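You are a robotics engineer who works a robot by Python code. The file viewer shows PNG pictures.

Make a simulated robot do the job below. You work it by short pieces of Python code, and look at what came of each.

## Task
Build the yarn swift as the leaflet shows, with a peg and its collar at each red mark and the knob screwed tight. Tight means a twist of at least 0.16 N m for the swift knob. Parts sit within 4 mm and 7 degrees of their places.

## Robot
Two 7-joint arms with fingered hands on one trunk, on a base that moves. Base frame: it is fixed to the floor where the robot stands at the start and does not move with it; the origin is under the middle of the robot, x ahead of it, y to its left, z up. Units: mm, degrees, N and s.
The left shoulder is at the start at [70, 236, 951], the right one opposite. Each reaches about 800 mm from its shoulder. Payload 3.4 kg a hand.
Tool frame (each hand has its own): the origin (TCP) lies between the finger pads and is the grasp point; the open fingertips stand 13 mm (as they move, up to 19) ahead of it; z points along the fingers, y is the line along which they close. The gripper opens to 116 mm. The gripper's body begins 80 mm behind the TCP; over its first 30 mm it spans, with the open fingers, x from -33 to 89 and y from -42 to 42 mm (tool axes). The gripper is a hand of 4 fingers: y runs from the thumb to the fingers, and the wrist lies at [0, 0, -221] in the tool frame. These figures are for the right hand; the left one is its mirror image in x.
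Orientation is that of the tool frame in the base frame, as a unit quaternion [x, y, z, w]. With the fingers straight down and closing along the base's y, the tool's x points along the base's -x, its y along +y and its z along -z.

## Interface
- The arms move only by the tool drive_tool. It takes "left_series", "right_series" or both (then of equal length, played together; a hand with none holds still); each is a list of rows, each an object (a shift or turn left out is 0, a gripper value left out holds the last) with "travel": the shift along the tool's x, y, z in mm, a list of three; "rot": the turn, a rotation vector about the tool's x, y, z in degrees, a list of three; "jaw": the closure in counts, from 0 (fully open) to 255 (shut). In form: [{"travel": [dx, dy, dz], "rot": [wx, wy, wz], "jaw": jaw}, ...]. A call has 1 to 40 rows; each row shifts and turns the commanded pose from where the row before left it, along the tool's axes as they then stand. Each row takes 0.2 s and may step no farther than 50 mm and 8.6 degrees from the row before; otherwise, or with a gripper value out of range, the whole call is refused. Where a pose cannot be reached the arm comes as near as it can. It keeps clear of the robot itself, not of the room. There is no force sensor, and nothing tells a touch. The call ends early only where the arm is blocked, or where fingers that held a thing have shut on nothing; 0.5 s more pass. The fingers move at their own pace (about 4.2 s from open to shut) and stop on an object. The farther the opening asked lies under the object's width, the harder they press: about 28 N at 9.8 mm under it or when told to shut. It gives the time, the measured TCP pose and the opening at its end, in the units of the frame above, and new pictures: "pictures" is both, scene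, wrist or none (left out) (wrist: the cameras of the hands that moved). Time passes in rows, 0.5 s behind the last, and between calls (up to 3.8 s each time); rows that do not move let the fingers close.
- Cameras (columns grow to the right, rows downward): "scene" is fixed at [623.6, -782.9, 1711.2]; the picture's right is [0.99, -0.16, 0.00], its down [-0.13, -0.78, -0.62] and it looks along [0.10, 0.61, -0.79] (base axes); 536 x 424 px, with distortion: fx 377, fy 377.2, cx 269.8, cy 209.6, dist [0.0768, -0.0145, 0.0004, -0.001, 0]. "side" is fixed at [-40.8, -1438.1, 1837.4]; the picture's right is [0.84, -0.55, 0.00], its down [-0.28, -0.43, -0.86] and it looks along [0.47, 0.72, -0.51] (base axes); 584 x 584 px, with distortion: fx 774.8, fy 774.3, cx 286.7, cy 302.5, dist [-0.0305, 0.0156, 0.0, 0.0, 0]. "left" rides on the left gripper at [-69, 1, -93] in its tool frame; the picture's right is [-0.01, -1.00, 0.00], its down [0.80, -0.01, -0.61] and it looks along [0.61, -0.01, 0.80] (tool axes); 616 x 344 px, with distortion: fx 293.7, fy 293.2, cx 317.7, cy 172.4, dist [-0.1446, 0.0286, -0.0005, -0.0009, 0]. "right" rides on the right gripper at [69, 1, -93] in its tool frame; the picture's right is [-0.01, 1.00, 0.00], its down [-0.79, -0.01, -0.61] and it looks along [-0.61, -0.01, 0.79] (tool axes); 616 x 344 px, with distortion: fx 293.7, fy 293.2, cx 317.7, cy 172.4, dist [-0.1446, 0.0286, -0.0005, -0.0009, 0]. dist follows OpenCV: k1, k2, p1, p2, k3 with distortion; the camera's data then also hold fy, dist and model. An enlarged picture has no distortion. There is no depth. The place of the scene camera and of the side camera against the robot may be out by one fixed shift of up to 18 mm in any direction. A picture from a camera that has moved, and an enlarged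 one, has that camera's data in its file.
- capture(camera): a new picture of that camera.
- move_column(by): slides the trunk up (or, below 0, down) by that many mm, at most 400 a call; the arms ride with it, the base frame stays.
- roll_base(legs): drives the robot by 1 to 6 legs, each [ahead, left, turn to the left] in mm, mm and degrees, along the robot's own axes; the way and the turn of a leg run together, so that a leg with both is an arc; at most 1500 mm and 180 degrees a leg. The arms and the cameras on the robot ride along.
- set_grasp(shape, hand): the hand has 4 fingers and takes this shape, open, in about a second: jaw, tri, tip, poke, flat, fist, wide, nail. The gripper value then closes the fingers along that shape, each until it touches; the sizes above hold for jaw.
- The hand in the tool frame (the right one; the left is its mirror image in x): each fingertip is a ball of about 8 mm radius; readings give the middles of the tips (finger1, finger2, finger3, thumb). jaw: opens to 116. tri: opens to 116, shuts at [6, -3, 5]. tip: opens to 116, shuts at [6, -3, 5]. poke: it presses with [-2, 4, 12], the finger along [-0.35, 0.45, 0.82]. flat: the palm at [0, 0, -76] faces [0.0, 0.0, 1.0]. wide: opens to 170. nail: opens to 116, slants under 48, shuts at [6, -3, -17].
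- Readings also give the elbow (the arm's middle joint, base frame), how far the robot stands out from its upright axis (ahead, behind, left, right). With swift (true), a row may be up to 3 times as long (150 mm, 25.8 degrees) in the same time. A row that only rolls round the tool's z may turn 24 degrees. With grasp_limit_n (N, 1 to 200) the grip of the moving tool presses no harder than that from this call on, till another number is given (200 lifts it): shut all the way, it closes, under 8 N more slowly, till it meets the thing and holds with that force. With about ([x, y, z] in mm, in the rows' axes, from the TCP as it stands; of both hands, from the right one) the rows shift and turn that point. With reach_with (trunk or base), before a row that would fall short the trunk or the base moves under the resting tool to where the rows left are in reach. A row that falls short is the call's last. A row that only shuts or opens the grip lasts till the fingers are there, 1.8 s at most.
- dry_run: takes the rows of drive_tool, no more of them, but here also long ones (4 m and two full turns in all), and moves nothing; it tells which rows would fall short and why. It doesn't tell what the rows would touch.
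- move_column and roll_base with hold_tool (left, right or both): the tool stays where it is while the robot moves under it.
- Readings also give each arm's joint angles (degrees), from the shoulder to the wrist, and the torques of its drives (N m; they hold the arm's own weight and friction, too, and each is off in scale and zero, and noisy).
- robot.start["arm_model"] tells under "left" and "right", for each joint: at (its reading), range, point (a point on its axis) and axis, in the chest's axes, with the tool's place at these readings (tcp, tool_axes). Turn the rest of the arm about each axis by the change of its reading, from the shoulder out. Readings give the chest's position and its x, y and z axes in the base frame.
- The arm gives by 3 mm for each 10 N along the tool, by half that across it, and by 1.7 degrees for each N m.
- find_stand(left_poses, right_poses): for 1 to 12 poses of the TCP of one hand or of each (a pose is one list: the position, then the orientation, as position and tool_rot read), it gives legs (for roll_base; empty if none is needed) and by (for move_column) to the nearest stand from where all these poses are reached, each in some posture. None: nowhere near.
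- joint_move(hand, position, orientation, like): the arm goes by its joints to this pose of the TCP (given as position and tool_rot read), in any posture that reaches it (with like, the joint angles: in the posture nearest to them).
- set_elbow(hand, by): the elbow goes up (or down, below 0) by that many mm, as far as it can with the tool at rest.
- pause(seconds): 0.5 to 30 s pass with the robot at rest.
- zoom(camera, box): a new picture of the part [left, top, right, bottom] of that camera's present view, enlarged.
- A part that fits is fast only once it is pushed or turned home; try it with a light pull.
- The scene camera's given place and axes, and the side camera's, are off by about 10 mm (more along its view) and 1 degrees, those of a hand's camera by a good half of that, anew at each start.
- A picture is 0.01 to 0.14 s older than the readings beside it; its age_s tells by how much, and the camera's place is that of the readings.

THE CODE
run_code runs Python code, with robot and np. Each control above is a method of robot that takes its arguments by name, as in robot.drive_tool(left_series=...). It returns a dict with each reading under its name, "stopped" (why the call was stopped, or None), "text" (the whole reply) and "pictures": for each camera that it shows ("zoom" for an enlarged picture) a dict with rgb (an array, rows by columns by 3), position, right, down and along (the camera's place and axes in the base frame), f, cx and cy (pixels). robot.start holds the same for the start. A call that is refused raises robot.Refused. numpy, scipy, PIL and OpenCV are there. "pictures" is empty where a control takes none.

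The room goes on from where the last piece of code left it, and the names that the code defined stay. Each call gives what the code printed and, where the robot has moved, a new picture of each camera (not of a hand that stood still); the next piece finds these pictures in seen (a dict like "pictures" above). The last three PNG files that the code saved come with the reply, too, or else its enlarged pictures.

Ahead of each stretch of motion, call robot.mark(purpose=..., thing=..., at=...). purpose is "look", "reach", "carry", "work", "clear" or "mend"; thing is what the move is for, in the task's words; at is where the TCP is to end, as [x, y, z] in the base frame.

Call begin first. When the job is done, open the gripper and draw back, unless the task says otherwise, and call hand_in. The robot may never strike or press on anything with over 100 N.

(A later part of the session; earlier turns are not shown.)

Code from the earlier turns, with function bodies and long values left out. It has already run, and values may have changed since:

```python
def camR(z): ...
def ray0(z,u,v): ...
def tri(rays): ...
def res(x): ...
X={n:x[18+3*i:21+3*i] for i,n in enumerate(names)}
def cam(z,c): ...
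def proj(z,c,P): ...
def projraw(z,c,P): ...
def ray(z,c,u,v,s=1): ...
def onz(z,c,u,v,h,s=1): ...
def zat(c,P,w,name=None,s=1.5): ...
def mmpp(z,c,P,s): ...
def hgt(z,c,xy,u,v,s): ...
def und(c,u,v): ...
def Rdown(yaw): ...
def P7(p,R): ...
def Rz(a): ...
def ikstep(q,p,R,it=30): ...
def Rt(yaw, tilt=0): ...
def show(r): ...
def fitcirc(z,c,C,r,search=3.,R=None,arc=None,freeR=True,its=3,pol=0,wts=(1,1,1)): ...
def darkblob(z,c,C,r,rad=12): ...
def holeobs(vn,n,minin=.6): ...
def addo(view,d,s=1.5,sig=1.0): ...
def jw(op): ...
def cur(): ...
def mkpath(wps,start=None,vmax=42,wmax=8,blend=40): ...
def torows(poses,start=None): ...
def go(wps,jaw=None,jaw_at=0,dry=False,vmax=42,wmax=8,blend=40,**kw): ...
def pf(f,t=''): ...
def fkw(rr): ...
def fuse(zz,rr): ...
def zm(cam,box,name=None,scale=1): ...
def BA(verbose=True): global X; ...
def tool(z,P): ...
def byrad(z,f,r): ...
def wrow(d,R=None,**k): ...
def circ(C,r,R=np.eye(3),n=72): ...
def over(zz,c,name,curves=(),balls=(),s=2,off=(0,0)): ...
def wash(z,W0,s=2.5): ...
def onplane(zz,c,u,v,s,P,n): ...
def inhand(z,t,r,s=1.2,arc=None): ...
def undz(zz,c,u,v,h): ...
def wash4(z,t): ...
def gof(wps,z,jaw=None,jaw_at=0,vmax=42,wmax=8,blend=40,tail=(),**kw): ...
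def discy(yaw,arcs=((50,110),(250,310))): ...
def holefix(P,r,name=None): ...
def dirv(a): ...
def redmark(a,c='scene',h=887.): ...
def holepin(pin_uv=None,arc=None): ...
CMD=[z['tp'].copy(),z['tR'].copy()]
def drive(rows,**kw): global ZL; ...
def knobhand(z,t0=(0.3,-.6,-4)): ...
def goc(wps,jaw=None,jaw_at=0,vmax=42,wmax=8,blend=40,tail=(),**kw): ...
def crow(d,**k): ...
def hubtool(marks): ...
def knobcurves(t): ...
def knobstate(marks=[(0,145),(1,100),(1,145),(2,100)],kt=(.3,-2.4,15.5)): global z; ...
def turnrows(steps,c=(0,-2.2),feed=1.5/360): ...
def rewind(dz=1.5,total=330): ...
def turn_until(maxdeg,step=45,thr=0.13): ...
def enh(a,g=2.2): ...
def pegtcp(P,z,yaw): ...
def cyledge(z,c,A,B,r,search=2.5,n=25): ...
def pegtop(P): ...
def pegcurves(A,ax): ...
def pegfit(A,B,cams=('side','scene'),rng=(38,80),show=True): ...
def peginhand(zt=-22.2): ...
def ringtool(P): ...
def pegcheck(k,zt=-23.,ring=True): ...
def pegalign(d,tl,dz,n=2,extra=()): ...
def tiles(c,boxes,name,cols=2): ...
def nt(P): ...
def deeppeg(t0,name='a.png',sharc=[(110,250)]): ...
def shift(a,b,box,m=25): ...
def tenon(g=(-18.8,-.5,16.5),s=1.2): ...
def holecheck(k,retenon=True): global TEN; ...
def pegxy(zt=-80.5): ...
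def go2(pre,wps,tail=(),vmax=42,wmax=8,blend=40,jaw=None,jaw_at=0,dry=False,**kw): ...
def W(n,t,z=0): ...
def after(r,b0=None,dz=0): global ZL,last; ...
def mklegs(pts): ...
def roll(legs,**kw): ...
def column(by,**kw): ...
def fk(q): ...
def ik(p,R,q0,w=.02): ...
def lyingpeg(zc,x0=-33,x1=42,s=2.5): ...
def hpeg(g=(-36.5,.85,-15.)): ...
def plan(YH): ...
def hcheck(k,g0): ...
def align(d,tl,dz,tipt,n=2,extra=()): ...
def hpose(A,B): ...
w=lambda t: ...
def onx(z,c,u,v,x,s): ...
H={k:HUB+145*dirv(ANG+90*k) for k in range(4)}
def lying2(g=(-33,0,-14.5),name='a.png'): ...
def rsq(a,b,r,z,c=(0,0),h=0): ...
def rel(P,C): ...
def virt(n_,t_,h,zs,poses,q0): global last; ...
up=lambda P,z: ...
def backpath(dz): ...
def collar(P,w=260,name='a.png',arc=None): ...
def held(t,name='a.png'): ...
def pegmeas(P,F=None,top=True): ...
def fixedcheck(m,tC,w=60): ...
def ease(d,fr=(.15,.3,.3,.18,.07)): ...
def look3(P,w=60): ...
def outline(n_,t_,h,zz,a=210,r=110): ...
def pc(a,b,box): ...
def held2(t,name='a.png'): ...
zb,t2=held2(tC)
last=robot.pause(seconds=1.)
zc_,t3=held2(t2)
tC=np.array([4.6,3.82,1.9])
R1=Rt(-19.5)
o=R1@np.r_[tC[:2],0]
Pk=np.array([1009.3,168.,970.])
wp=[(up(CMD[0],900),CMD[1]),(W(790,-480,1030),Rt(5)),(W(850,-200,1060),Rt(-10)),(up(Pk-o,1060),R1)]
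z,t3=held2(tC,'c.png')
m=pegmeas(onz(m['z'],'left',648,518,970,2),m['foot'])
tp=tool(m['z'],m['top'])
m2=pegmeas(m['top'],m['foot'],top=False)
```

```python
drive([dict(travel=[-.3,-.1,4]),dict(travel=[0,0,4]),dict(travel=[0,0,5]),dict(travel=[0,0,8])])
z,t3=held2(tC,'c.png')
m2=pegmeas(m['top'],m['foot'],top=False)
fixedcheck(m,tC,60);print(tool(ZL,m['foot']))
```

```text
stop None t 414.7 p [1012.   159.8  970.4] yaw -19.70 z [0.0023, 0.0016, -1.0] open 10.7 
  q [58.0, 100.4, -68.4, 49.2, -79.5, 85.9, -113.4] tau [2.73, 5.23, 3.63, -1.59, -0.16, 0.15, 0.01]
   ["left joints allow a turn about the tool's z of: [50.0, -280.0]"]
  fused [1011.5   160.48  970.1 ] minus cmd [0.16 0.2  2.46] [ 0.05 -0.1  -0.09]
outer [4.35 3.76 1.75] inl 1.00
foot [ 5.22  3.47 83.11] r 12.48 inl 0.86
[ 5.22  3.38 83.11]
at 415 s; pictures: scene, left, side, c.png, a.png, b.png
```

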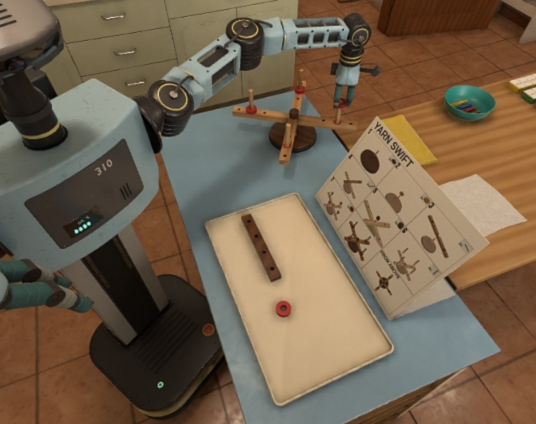

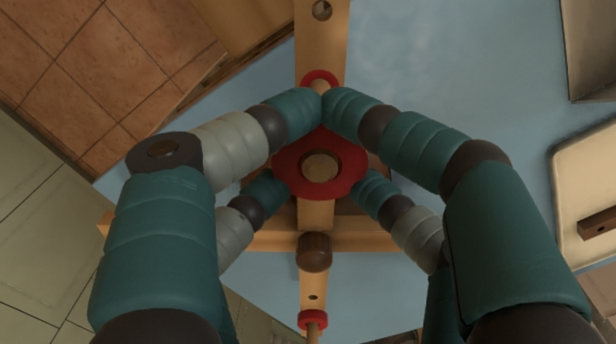

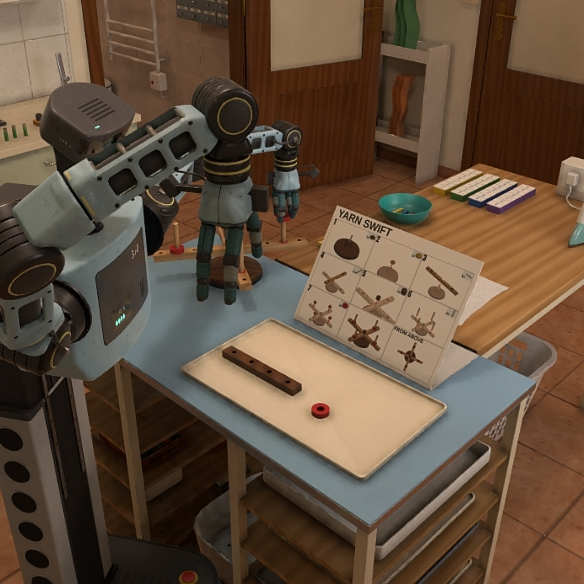

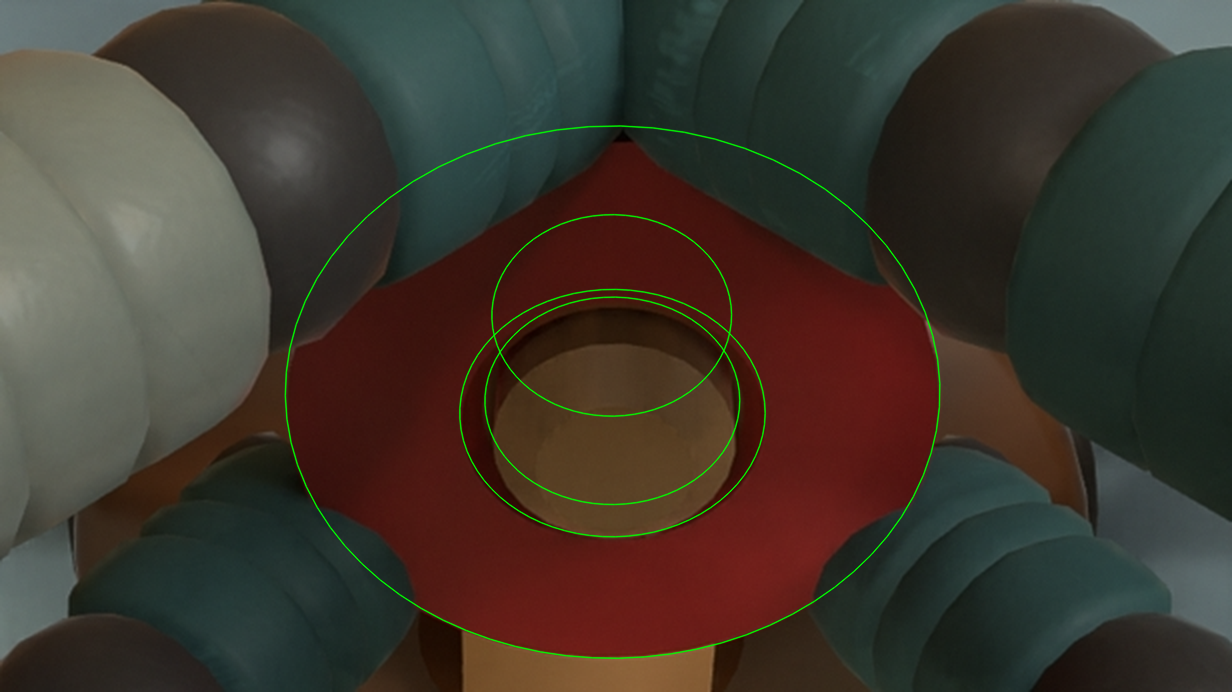

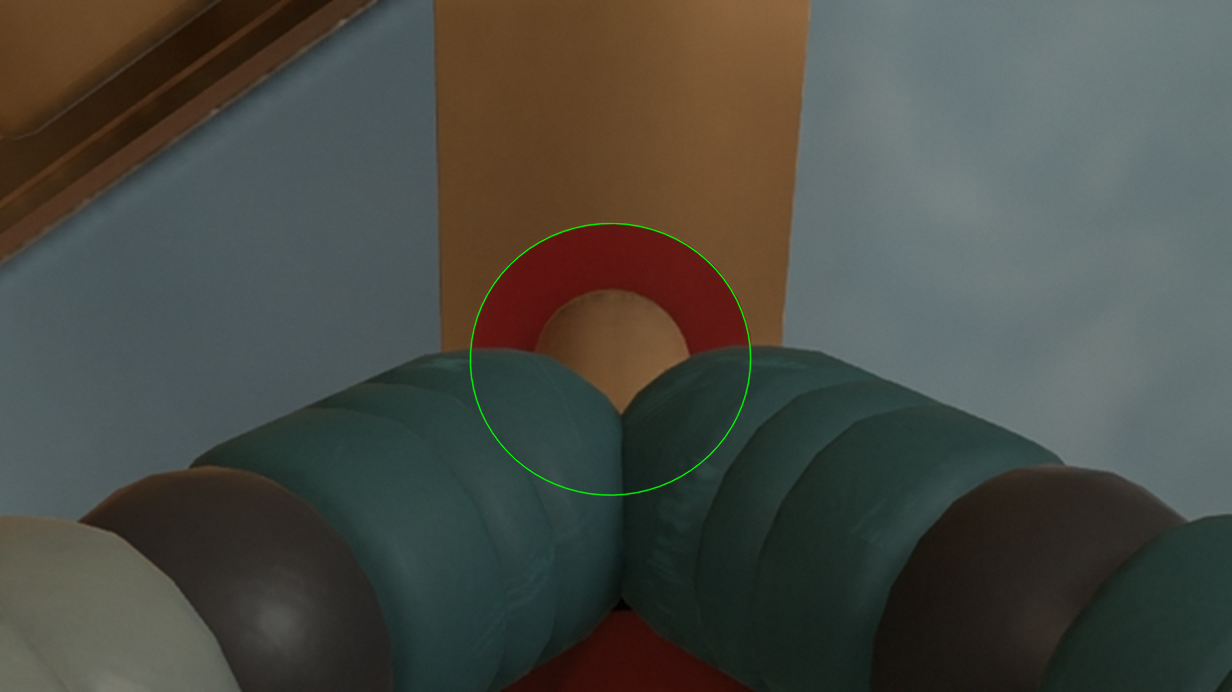

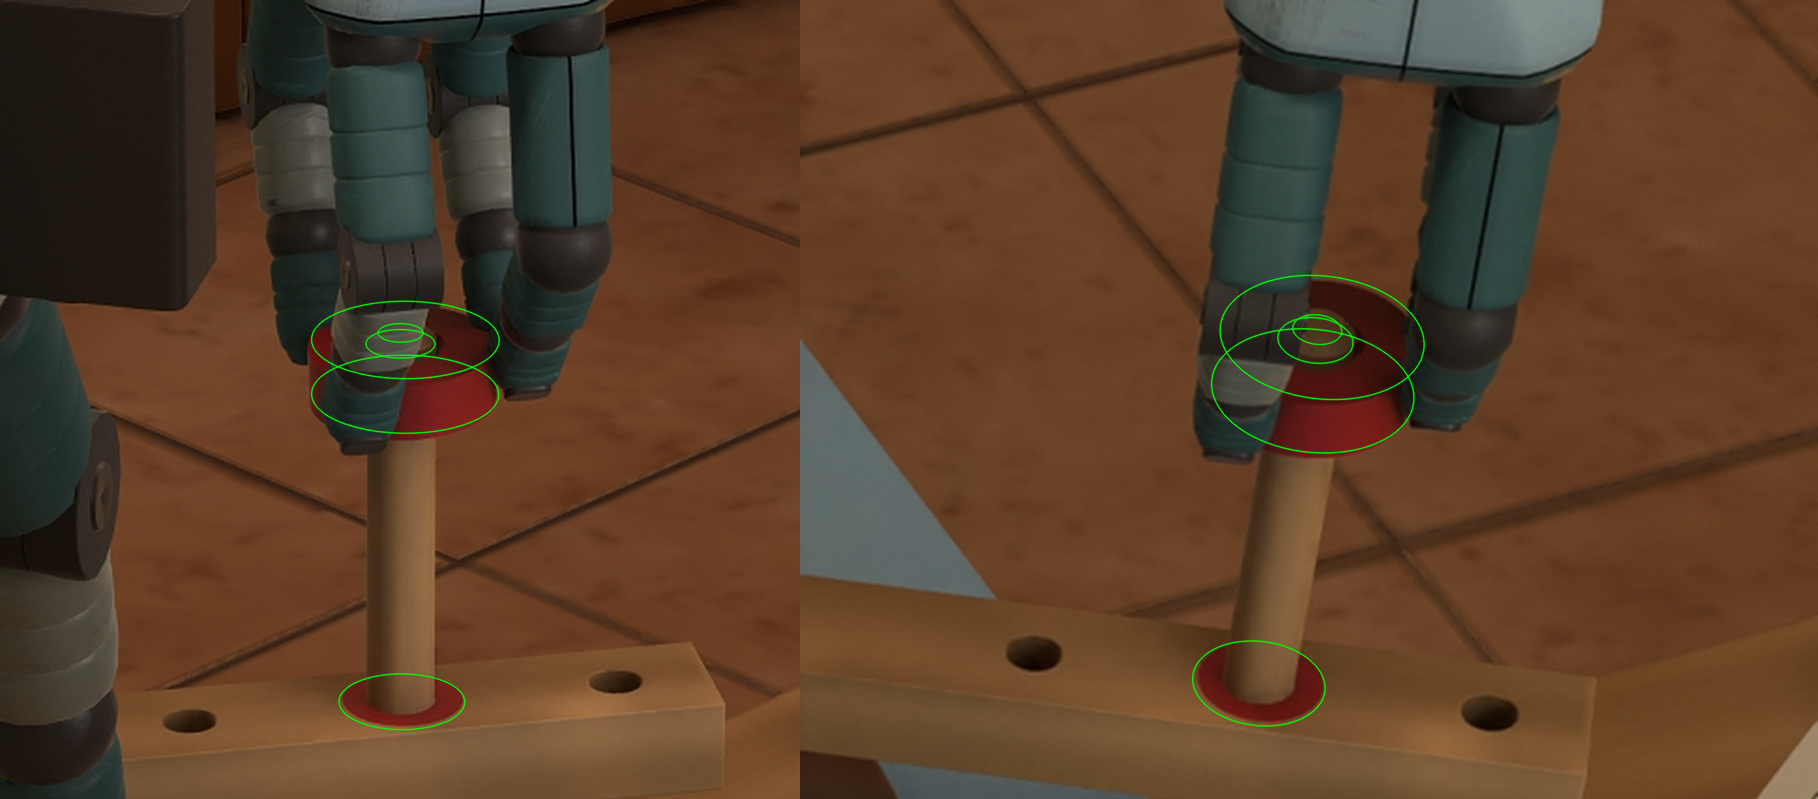

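```python
rows=ease([.2,-.2,64],fr=(.1,.2,.22,.2,.15,.09,.04))
txt=robot.dry_run(left_series=rows+ease([0,0,-135]))['text'];print(txt[:150]);assert txt.startswith('every')
drive(rows)
look3(m['foot']+[0,0,40])
```

```text
every row is in reach
left fingertips at the last pose, as now bent (base frame): [[1032.0, 164.0, 1038.0], [1000.0, 189.0, 1035.0], [987.0, 151.0, 10
stop None t 416.4 p [1010.4  160.   904.6] yaw -19.70 z [0.0023, 0.0016, -1.0] open 10.7 
  q [54.5, 97.8, -79.3, 48.0, -69.8, 74.9, -114.9] tau [2.93, 5.49, 3.23, -2.1, -0.15, 0.14, 0.03]
   ["left joints allow a turn about the tool's z of: [50.0, -280.0]"]
  fused [1009.47  160.47  904.76] minus cmd [-1.62  0.31  1.12] [ 0.12 -0.11 -0.15]
at 416 s; pictures: scene, left, side, b.png
```

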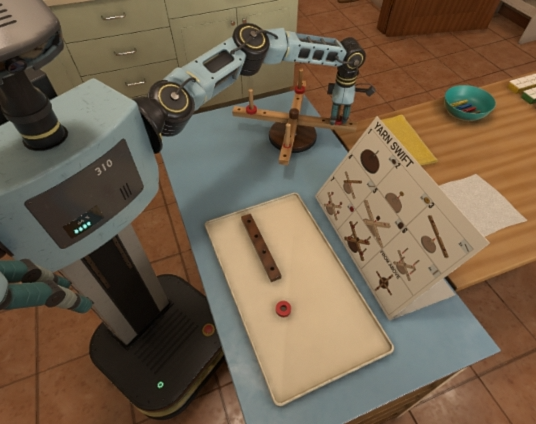

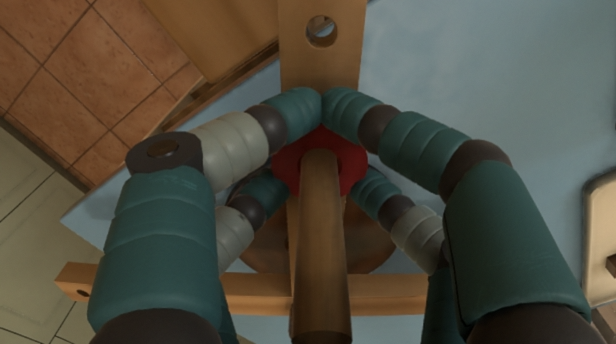

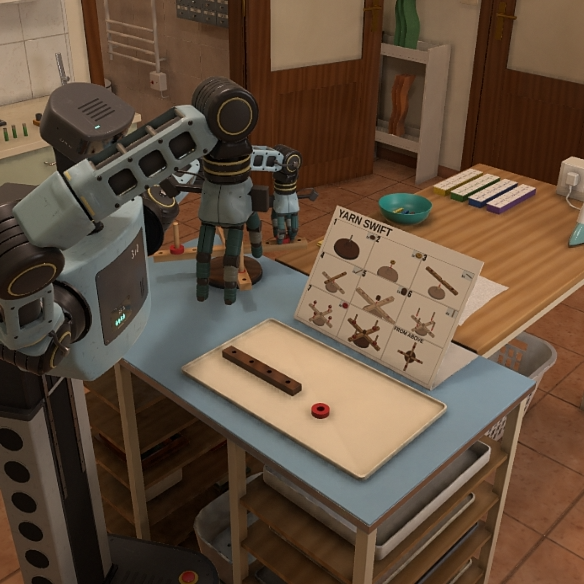

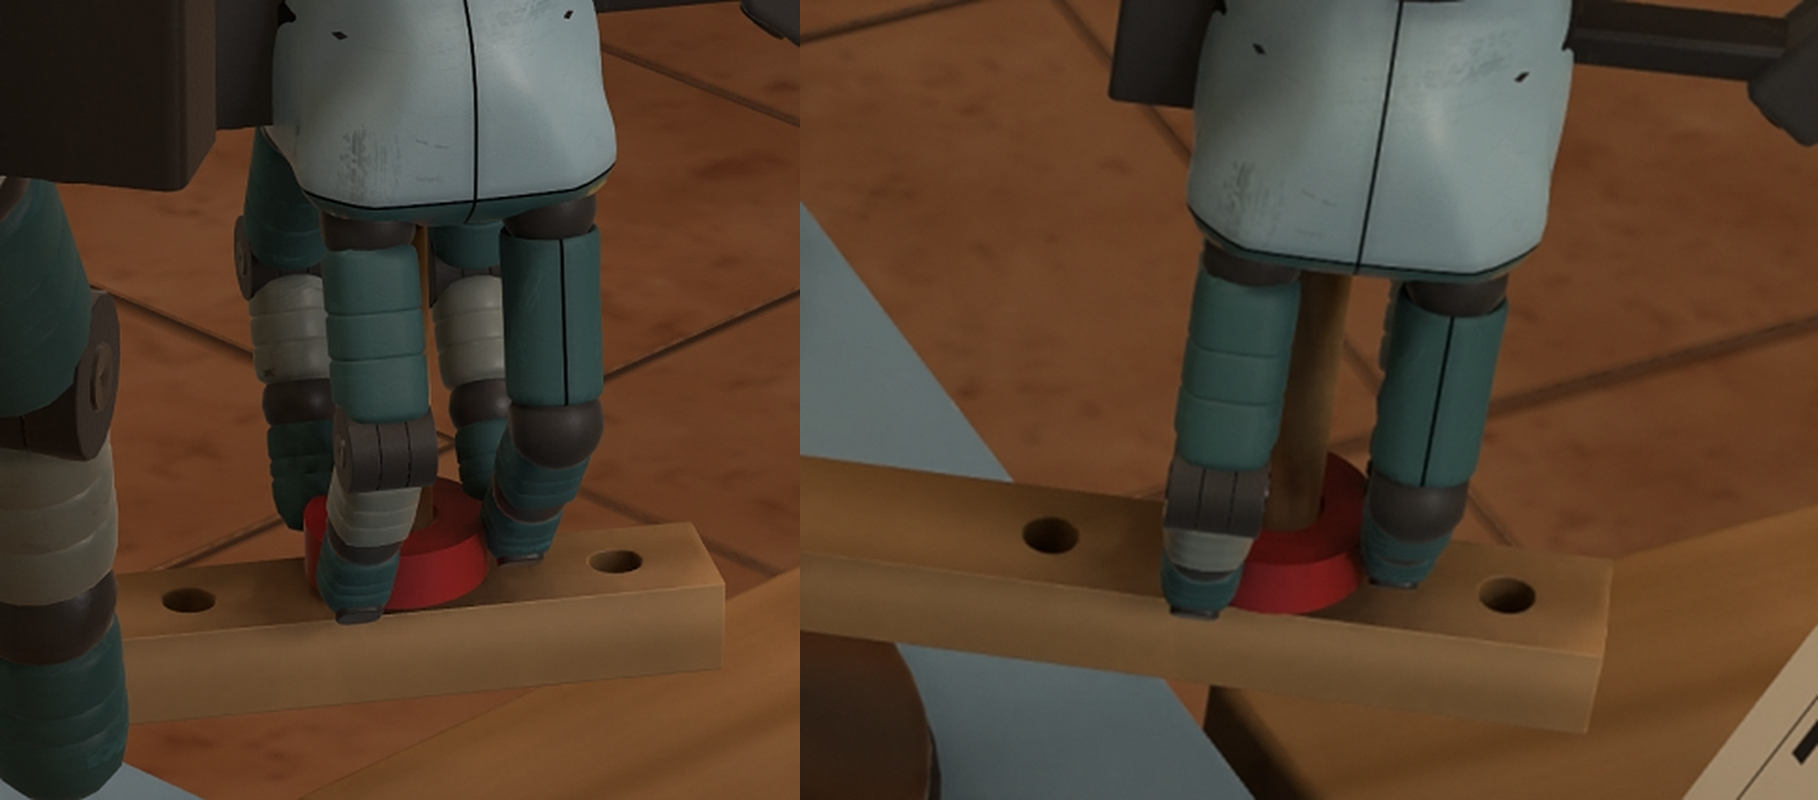

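```python
robot.mark(purpose='clear',thing='collar',at=[1010.,160.,1050.])
drive([dict(jaw=jw(38))])
print(last['left_fingertips'])
assert last['left_opening']>33
robot.mark(purpose='reach',thing='collar',at=[725.,-415.,818.])
Pc=X['C3']+[-1.5,1,0]
go2([],[(up(CMD[0],1055),CMD[1]),(W(850,-200,1050),Rt(-20)),(up(Pc,930),Rt(-20)),(up(Pc,844),Rt(-20))],blend=50,vmax=45)
z,f=collar(X['C3'])
look3(up(H[0],925))
```

```text
stop None t 417.3 p [1010.3  160.   904.7] yaw -19.70 z [0.0023, 0.0016, -1.0] open 37.0 
  q [54.5, 97.8, -79.3, 48.1, -69.8, 74.9, -114.9] tau [3.64, 5.74, 3.32, -2.21, -0.14, 0.16, 0.0]
   ["left joints allow a turn about the tool's z of: [50.0, -280.0]"]
  fused [1009.38  160.53  904.86] minus cmd [-1.71  0.37  1.21] [ 0.13 -0.12 -0.15]
[[-19.4, 26.6, 5.1], [19.4, 26.7, 5.4], [19.0, -27.4, 5.4], [-18.6, -26.3, 5.0]]
stop None t 422.9 p [ 725.1 -414.9  841.8] yaw -20.15 z [0.0027, 0.0036, -1.0] open 37.5 
  q [58.5, 42.9, -73.7, 103.5, -113.6, 89.6, -6.0] tau [14.26, 0.95, 5.13, 0.94, -0.21, 0.16, -0.01]
   ["left joints allow a turn about the tool's z of: [170.0, -200.0]"]
  fused [ 724.6  -414.12  842.61] minus cmd [ 1.34 -0.39 -1.39] [ 0.11 -0.2  -0.12]
22 [[-19.4, 26.6, 5.1], [19.4, 26.7, 5.4], [19.0, -27.4, 5.4], [-18.6, -26.3, 5.0]]
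exp [-0.29 -0.6  26.7 ] | outer [ 0.3  -1.18 26.7 ] inl 1.00 | full [ 0.25 -1.17 26.7 ] r 19.04 inl 1.00 byrad [ 0.11 -1.16 26.46] | hole [ 0.28 -1.18 26.7 ] r 8.90 inl 0.99
at 423 s; pictures: scene, left, side, a.png, b.png
```

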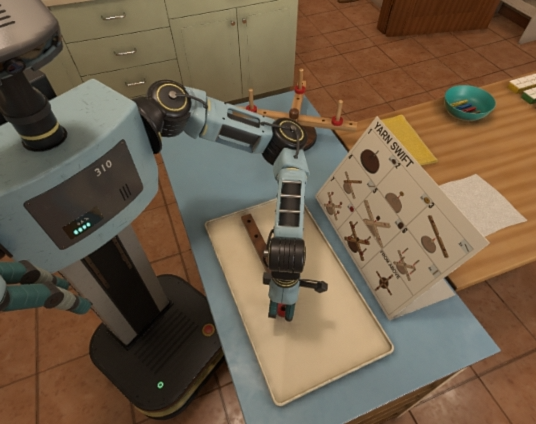

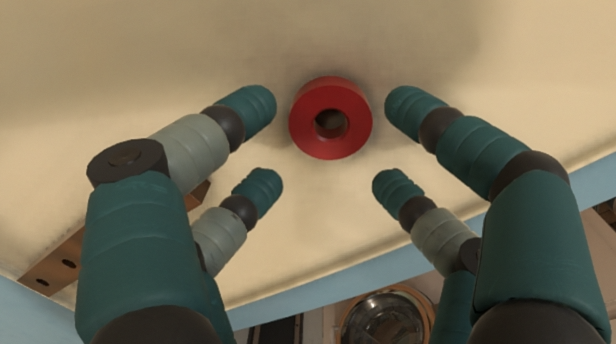

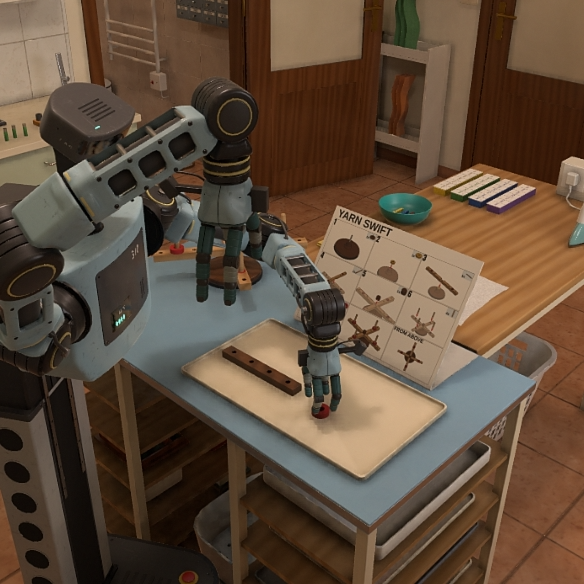

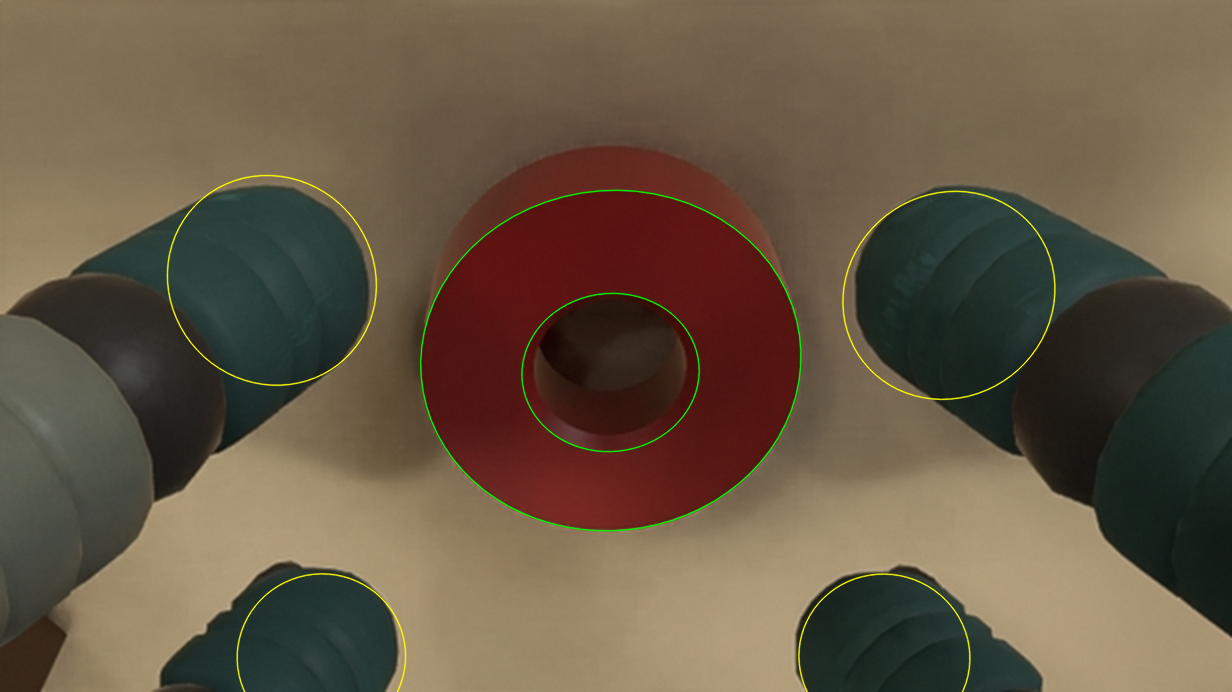

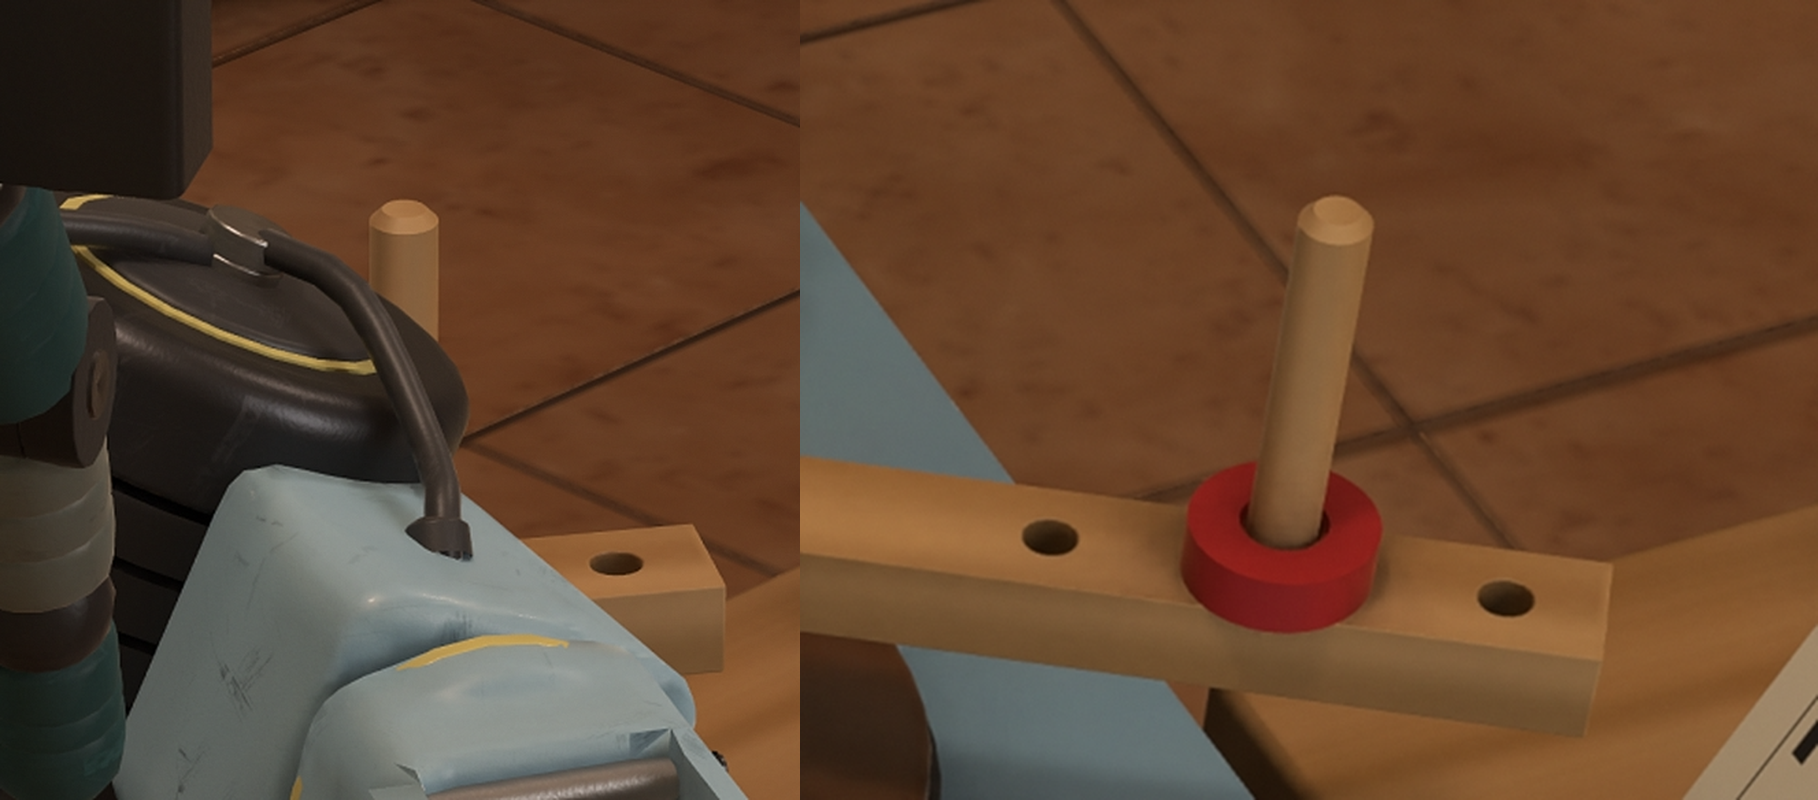

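```python
print(nt(np.array(last['left_elbow'])))
drive([dict(travel=[0,-1,8.5]),dict(travel=[0,-.7,8.5]),dict(travel=[0,0,5]),dict(travel=[0,0,2.6])])
z,f=collar(f['C'])
print(last['left_fingertips'],nt(np.array(last['left_elbow'])))
```

```text
[ 727. -280. 1079.]
stop None t 424.0 p [ 723.5 -414.6  820.3] yaw -20.15 z [0.0027, 0.0036, -1.0] open 37.5 
  q [56.8, 41.8, -75.0, 101.3, -115.6, 87.0, -6.5] tau [14.03, 1.06, 5.14, 1.0, -0.26, 0.12, 0.02]
   ["left joints allow a turn about the tool's z of: [170.0, -210.0]"]
  fused [ 723.04 -414.83  819.99] minus cmd [0.36 0.5  0.59] [ 0.12 -0.14 -0.09]
exp [-1.03  0.1   4.09] | outer [-0.38  0.29  4.09] inl 1.00 | full [-0.47  0.31  4.09] r 19.07 inl 0.98 byrad [-0.71  0.33  3.73] | hole [-0.44  0.31  4.09] r 8.91 inl 0.98
[[-19.4, 26.6, 5.1], [19.4, 26.7, 5.4], [19.0, -27.4, 5.4], [-18.6, -26.3, 5.0]] [ 720. -283. 1070.]
at 424 s; pictures: scene, left, side, a.png
```

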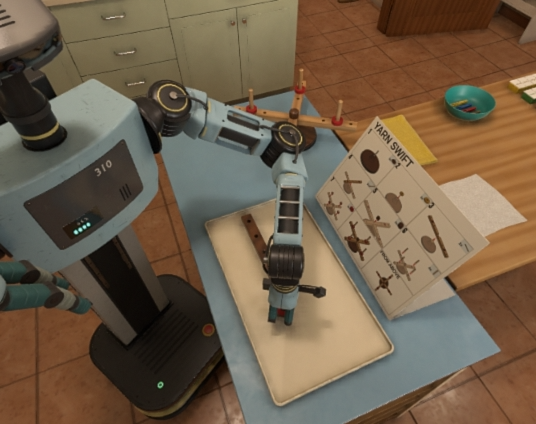

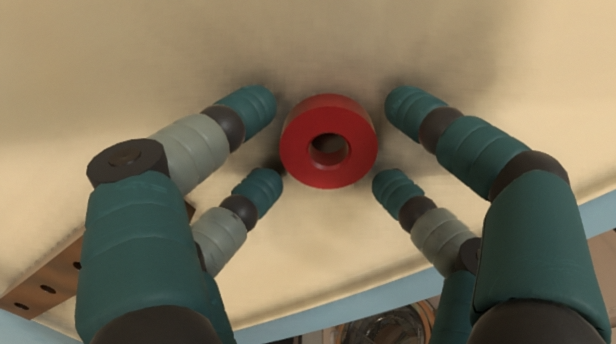

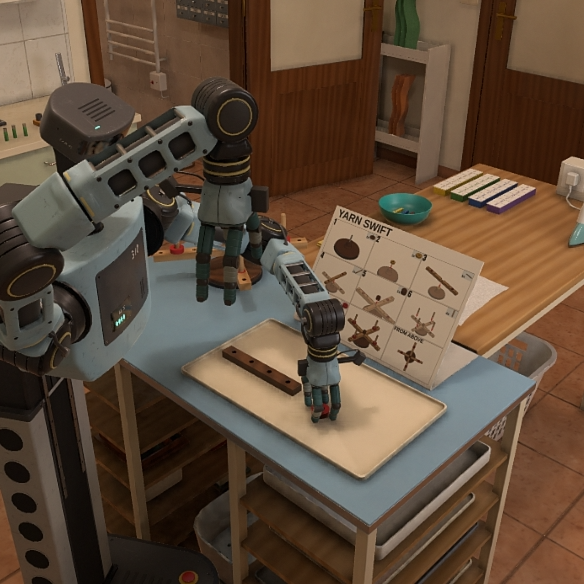

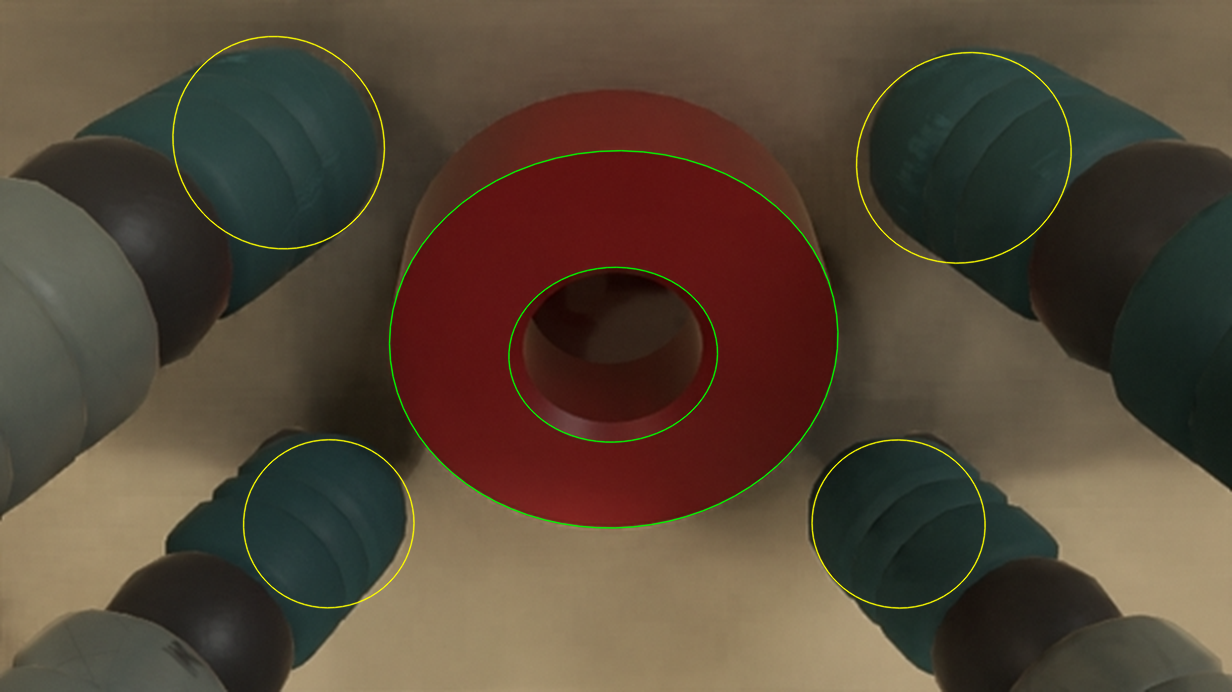

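```python
drive([dict(travel=[-.9,0,1.6])])
z,f=collar(f['C']);t=tool(z,byrad(z,f,19))
assert t[2]<3.0 and abs(t[0])<1.8
drive([dict(jaw=255)],grasp_limit_n=8)
print(last['left_fingertips'],last['left_opening'])
ft=np.array(last['left_fingertips']);g=np.array([((ft[1,1]-ft[2,1])**2-(ft[0,1]-ft[3,1])**2)/4/76,ft[:,1].mean(),2.2]);print(g)
za,tC=held2(g)
look3(ZL['tp'])
```

```text
stop None t 424.4 p [ 724.2 -415.9  818.3] yaw -20.15 z [0.0023, 0.0016, -1.0] open 37.5 
  q [56.8, 41.9, -75.0, 101.1, -115.6, 86.8, -6.8] tau [14.06, 1.28, 4.76, 0.47, -0.38, 0.14, -0.01]
   ["left joints allow a turn about the tool's z of: [170.0, -210.0]"]
  fused [ 724.55 -415.61  818.73] minus cmd [1.03 0.02 0.93] [ 0.05 -0.15 -0.13]
exp [1.22 0.53 2.82] | outer [ 0.58 -0.09  2.82] inl 1.00 | full [ 0.52 -0.08  2.82] r 19.05 inl 0.98 byrad [ 0.35 -0.07  2.57] | hole [ 0.58 -0.1   2.82] r 8.89 inl 0.86
stop None t 426.0 p [ 724.7 -415.7  817.8] yaw -20.15 z [0.0027, 0.0036, -1.0] open 17.2 
  q [56.7, 41.9, -75.0, 101.0, -115.6, 86.7, -6.8] tau [14.34, 0.6, 4.65, 0.63, -0.23, 0.23, 0.03]
   ["left joints allow a turn about the tool's z of: [170.0, -210.0]"]
  fused [ 725.01 -415.36  818.28] minus cmd [1.49 0.27 0.48] [ 0.13 -0.16 -0.11]
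[[-18.4, 15.3, 3.9], [18.7, 15.3, 4.3], [19.2, -15.7, 4.4], [-19.2, -13.0, 4.3]] 17.2
[0.53 0.48 2.2 ]
outer [-0.07 -0.18  1.9 ] inl 0.93
at 426 s; pictures: scene, left, side, a.png, b.png
```

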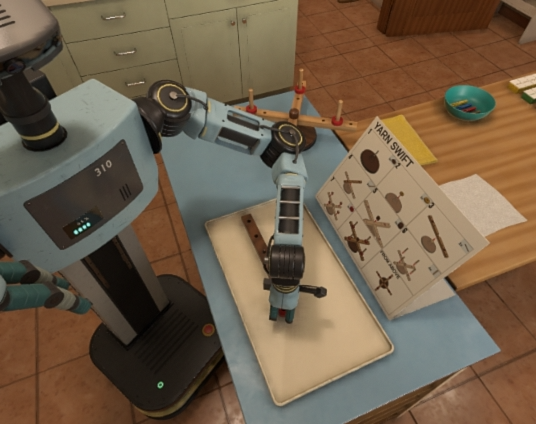

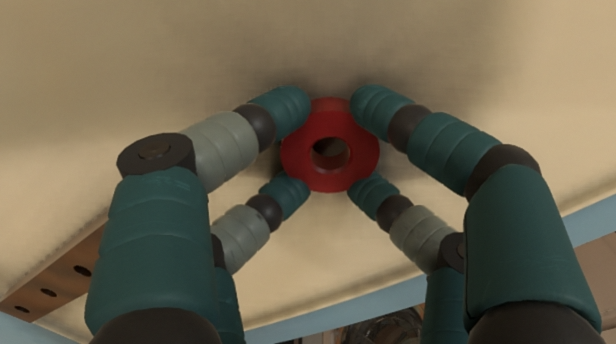

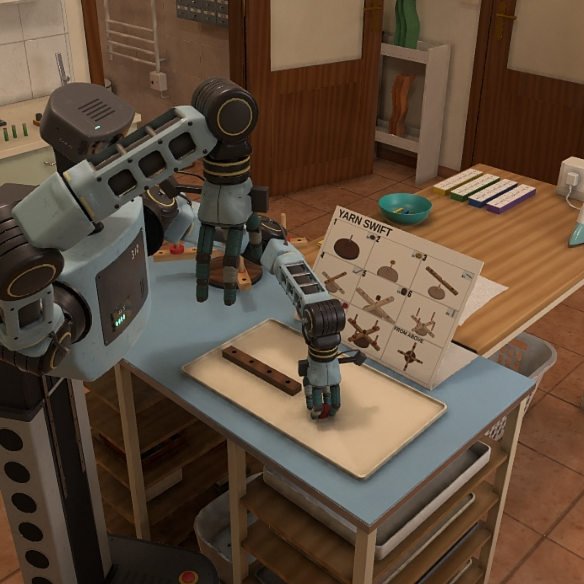

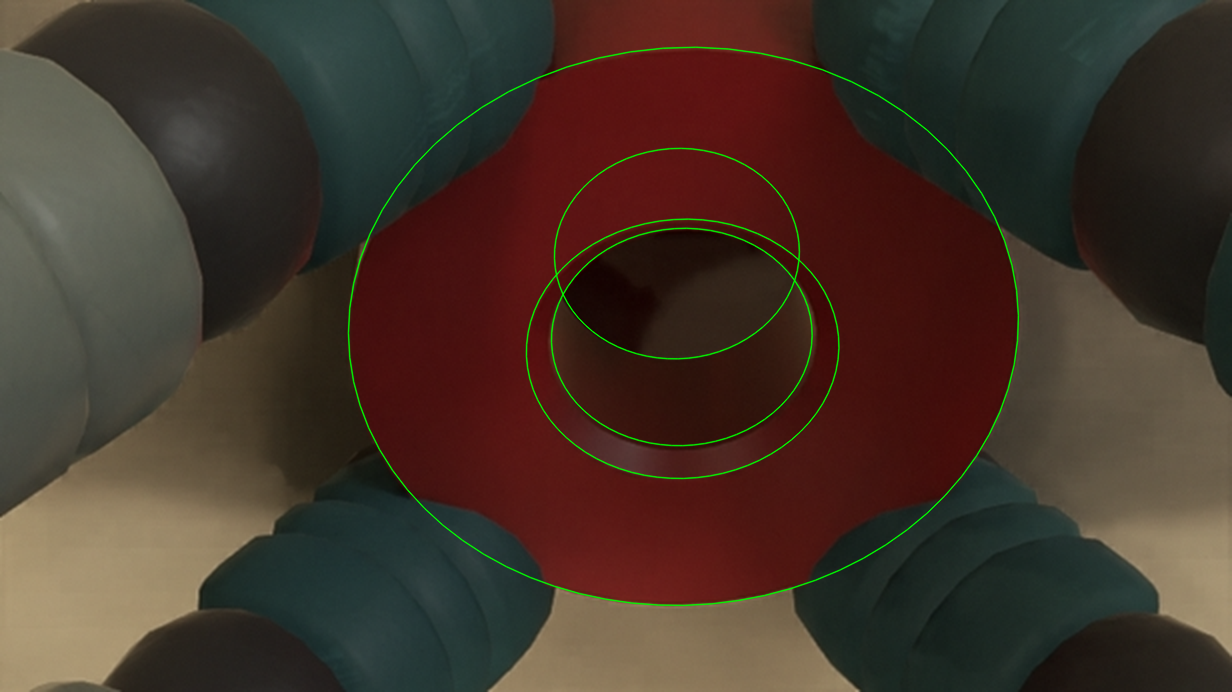

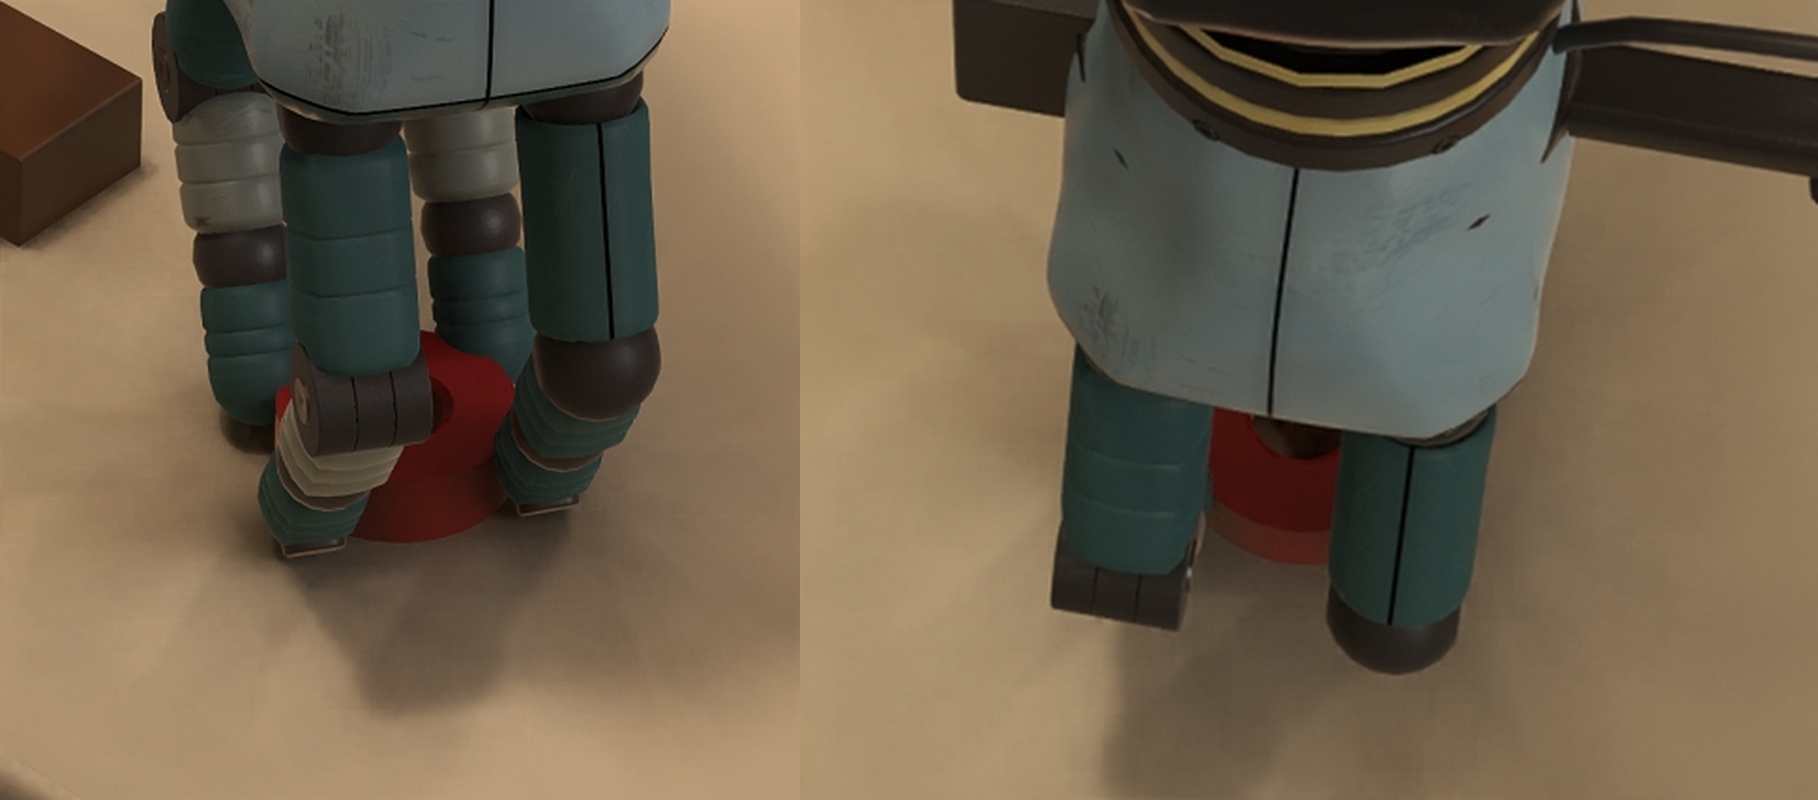

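```python
robot.mark(purpose='carry',thing='collar',at=[824.,81.,905.])
tC=np.array([.1,-.18,2.1])
R1=Rt(-20);o=R1@np.r_[tC[:2],0]
Pk=np.array([823.8,81.2,970.])
pre=[dict(travel=[0,0,-4]),dict(travel=[0,0,-8]),dict(travel=[0,0,-8])]
wp=[(up(CMD[0],1000),CMD[1]),(W(720,-340,1042),R1),(up(Pk-o,1042),R1)]
go2(pre,wp,tail=ease([0,0,138])+ease([0,0,-125]),blend=70,vmax=40,dry=True)
go2(pre,wp,blend=70,vmax=40)
z,t3=held(tC,'c.png')
print(tool(z,Pk))
m=pegmeas(Pk);print(m['top'],m['foot']);fixedcheck(m,tC,70)
```

```text
32 every row is in reach
left fingertips at the last pose, as now bent (base frame): [[847.0, 89.0, 1025.0], [811.0, 102.0, 1025.0], [800.0, 73.0, 1025.0], [837.0, 62.0, 1025.0]]
stop None t 431.8 p [ 823.9   80.  1042.5] yaw -20.15 z [0.0023, 0.0016, -1.0] open 17.5 
  q [77.8, 139.6, -72.5, 116.3, -77.6, 94.1, -84.8] tau [-3.33, 1.3, 5.41, -1.49, -0.09, 0.24, 0.08]
   ["left joints allow a turn about the tool's z of: [80.0, -260.0]"]
  fused [ 823.62   79.75 1042.15] minus cmd [-0.34 -1.59  0.15] [ 0.05 -0.19 -0.06]
22 [[-18.4, 15.3, 3.9], [18.7, 15.3, 4.3], [19.2, -15.7, 4.4], [-19.3, -15.3, 3.6]]
exp [ 0.1  -0.18  2.1 ] | outer [ 0.29 -0.16  2.1 ] inl 0.81 | full [ 0.27 -0.17  2.1 ] r 19.02 inl 0.79 byrad [ 0.21 -0.17  2.01] | hole [ 0.59 -0.29  2.1 ] r 8.66 inl 0.77
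[ 0.53  1.28 72.16]
chamfer [ 0.13  0.34 74.56] r 7.05 inl 0.92 | top [ 0.21  0.34 72.16] r 4.53 inl 0.99
foot [  0.32   0.2  155.16] r 12.44 inl 1.00
[823.78  80.21 970.  ] [823.9   80.18 887.  ]
at 432 s; pictures: scene, left, side, c.png, a.png, b.png
```

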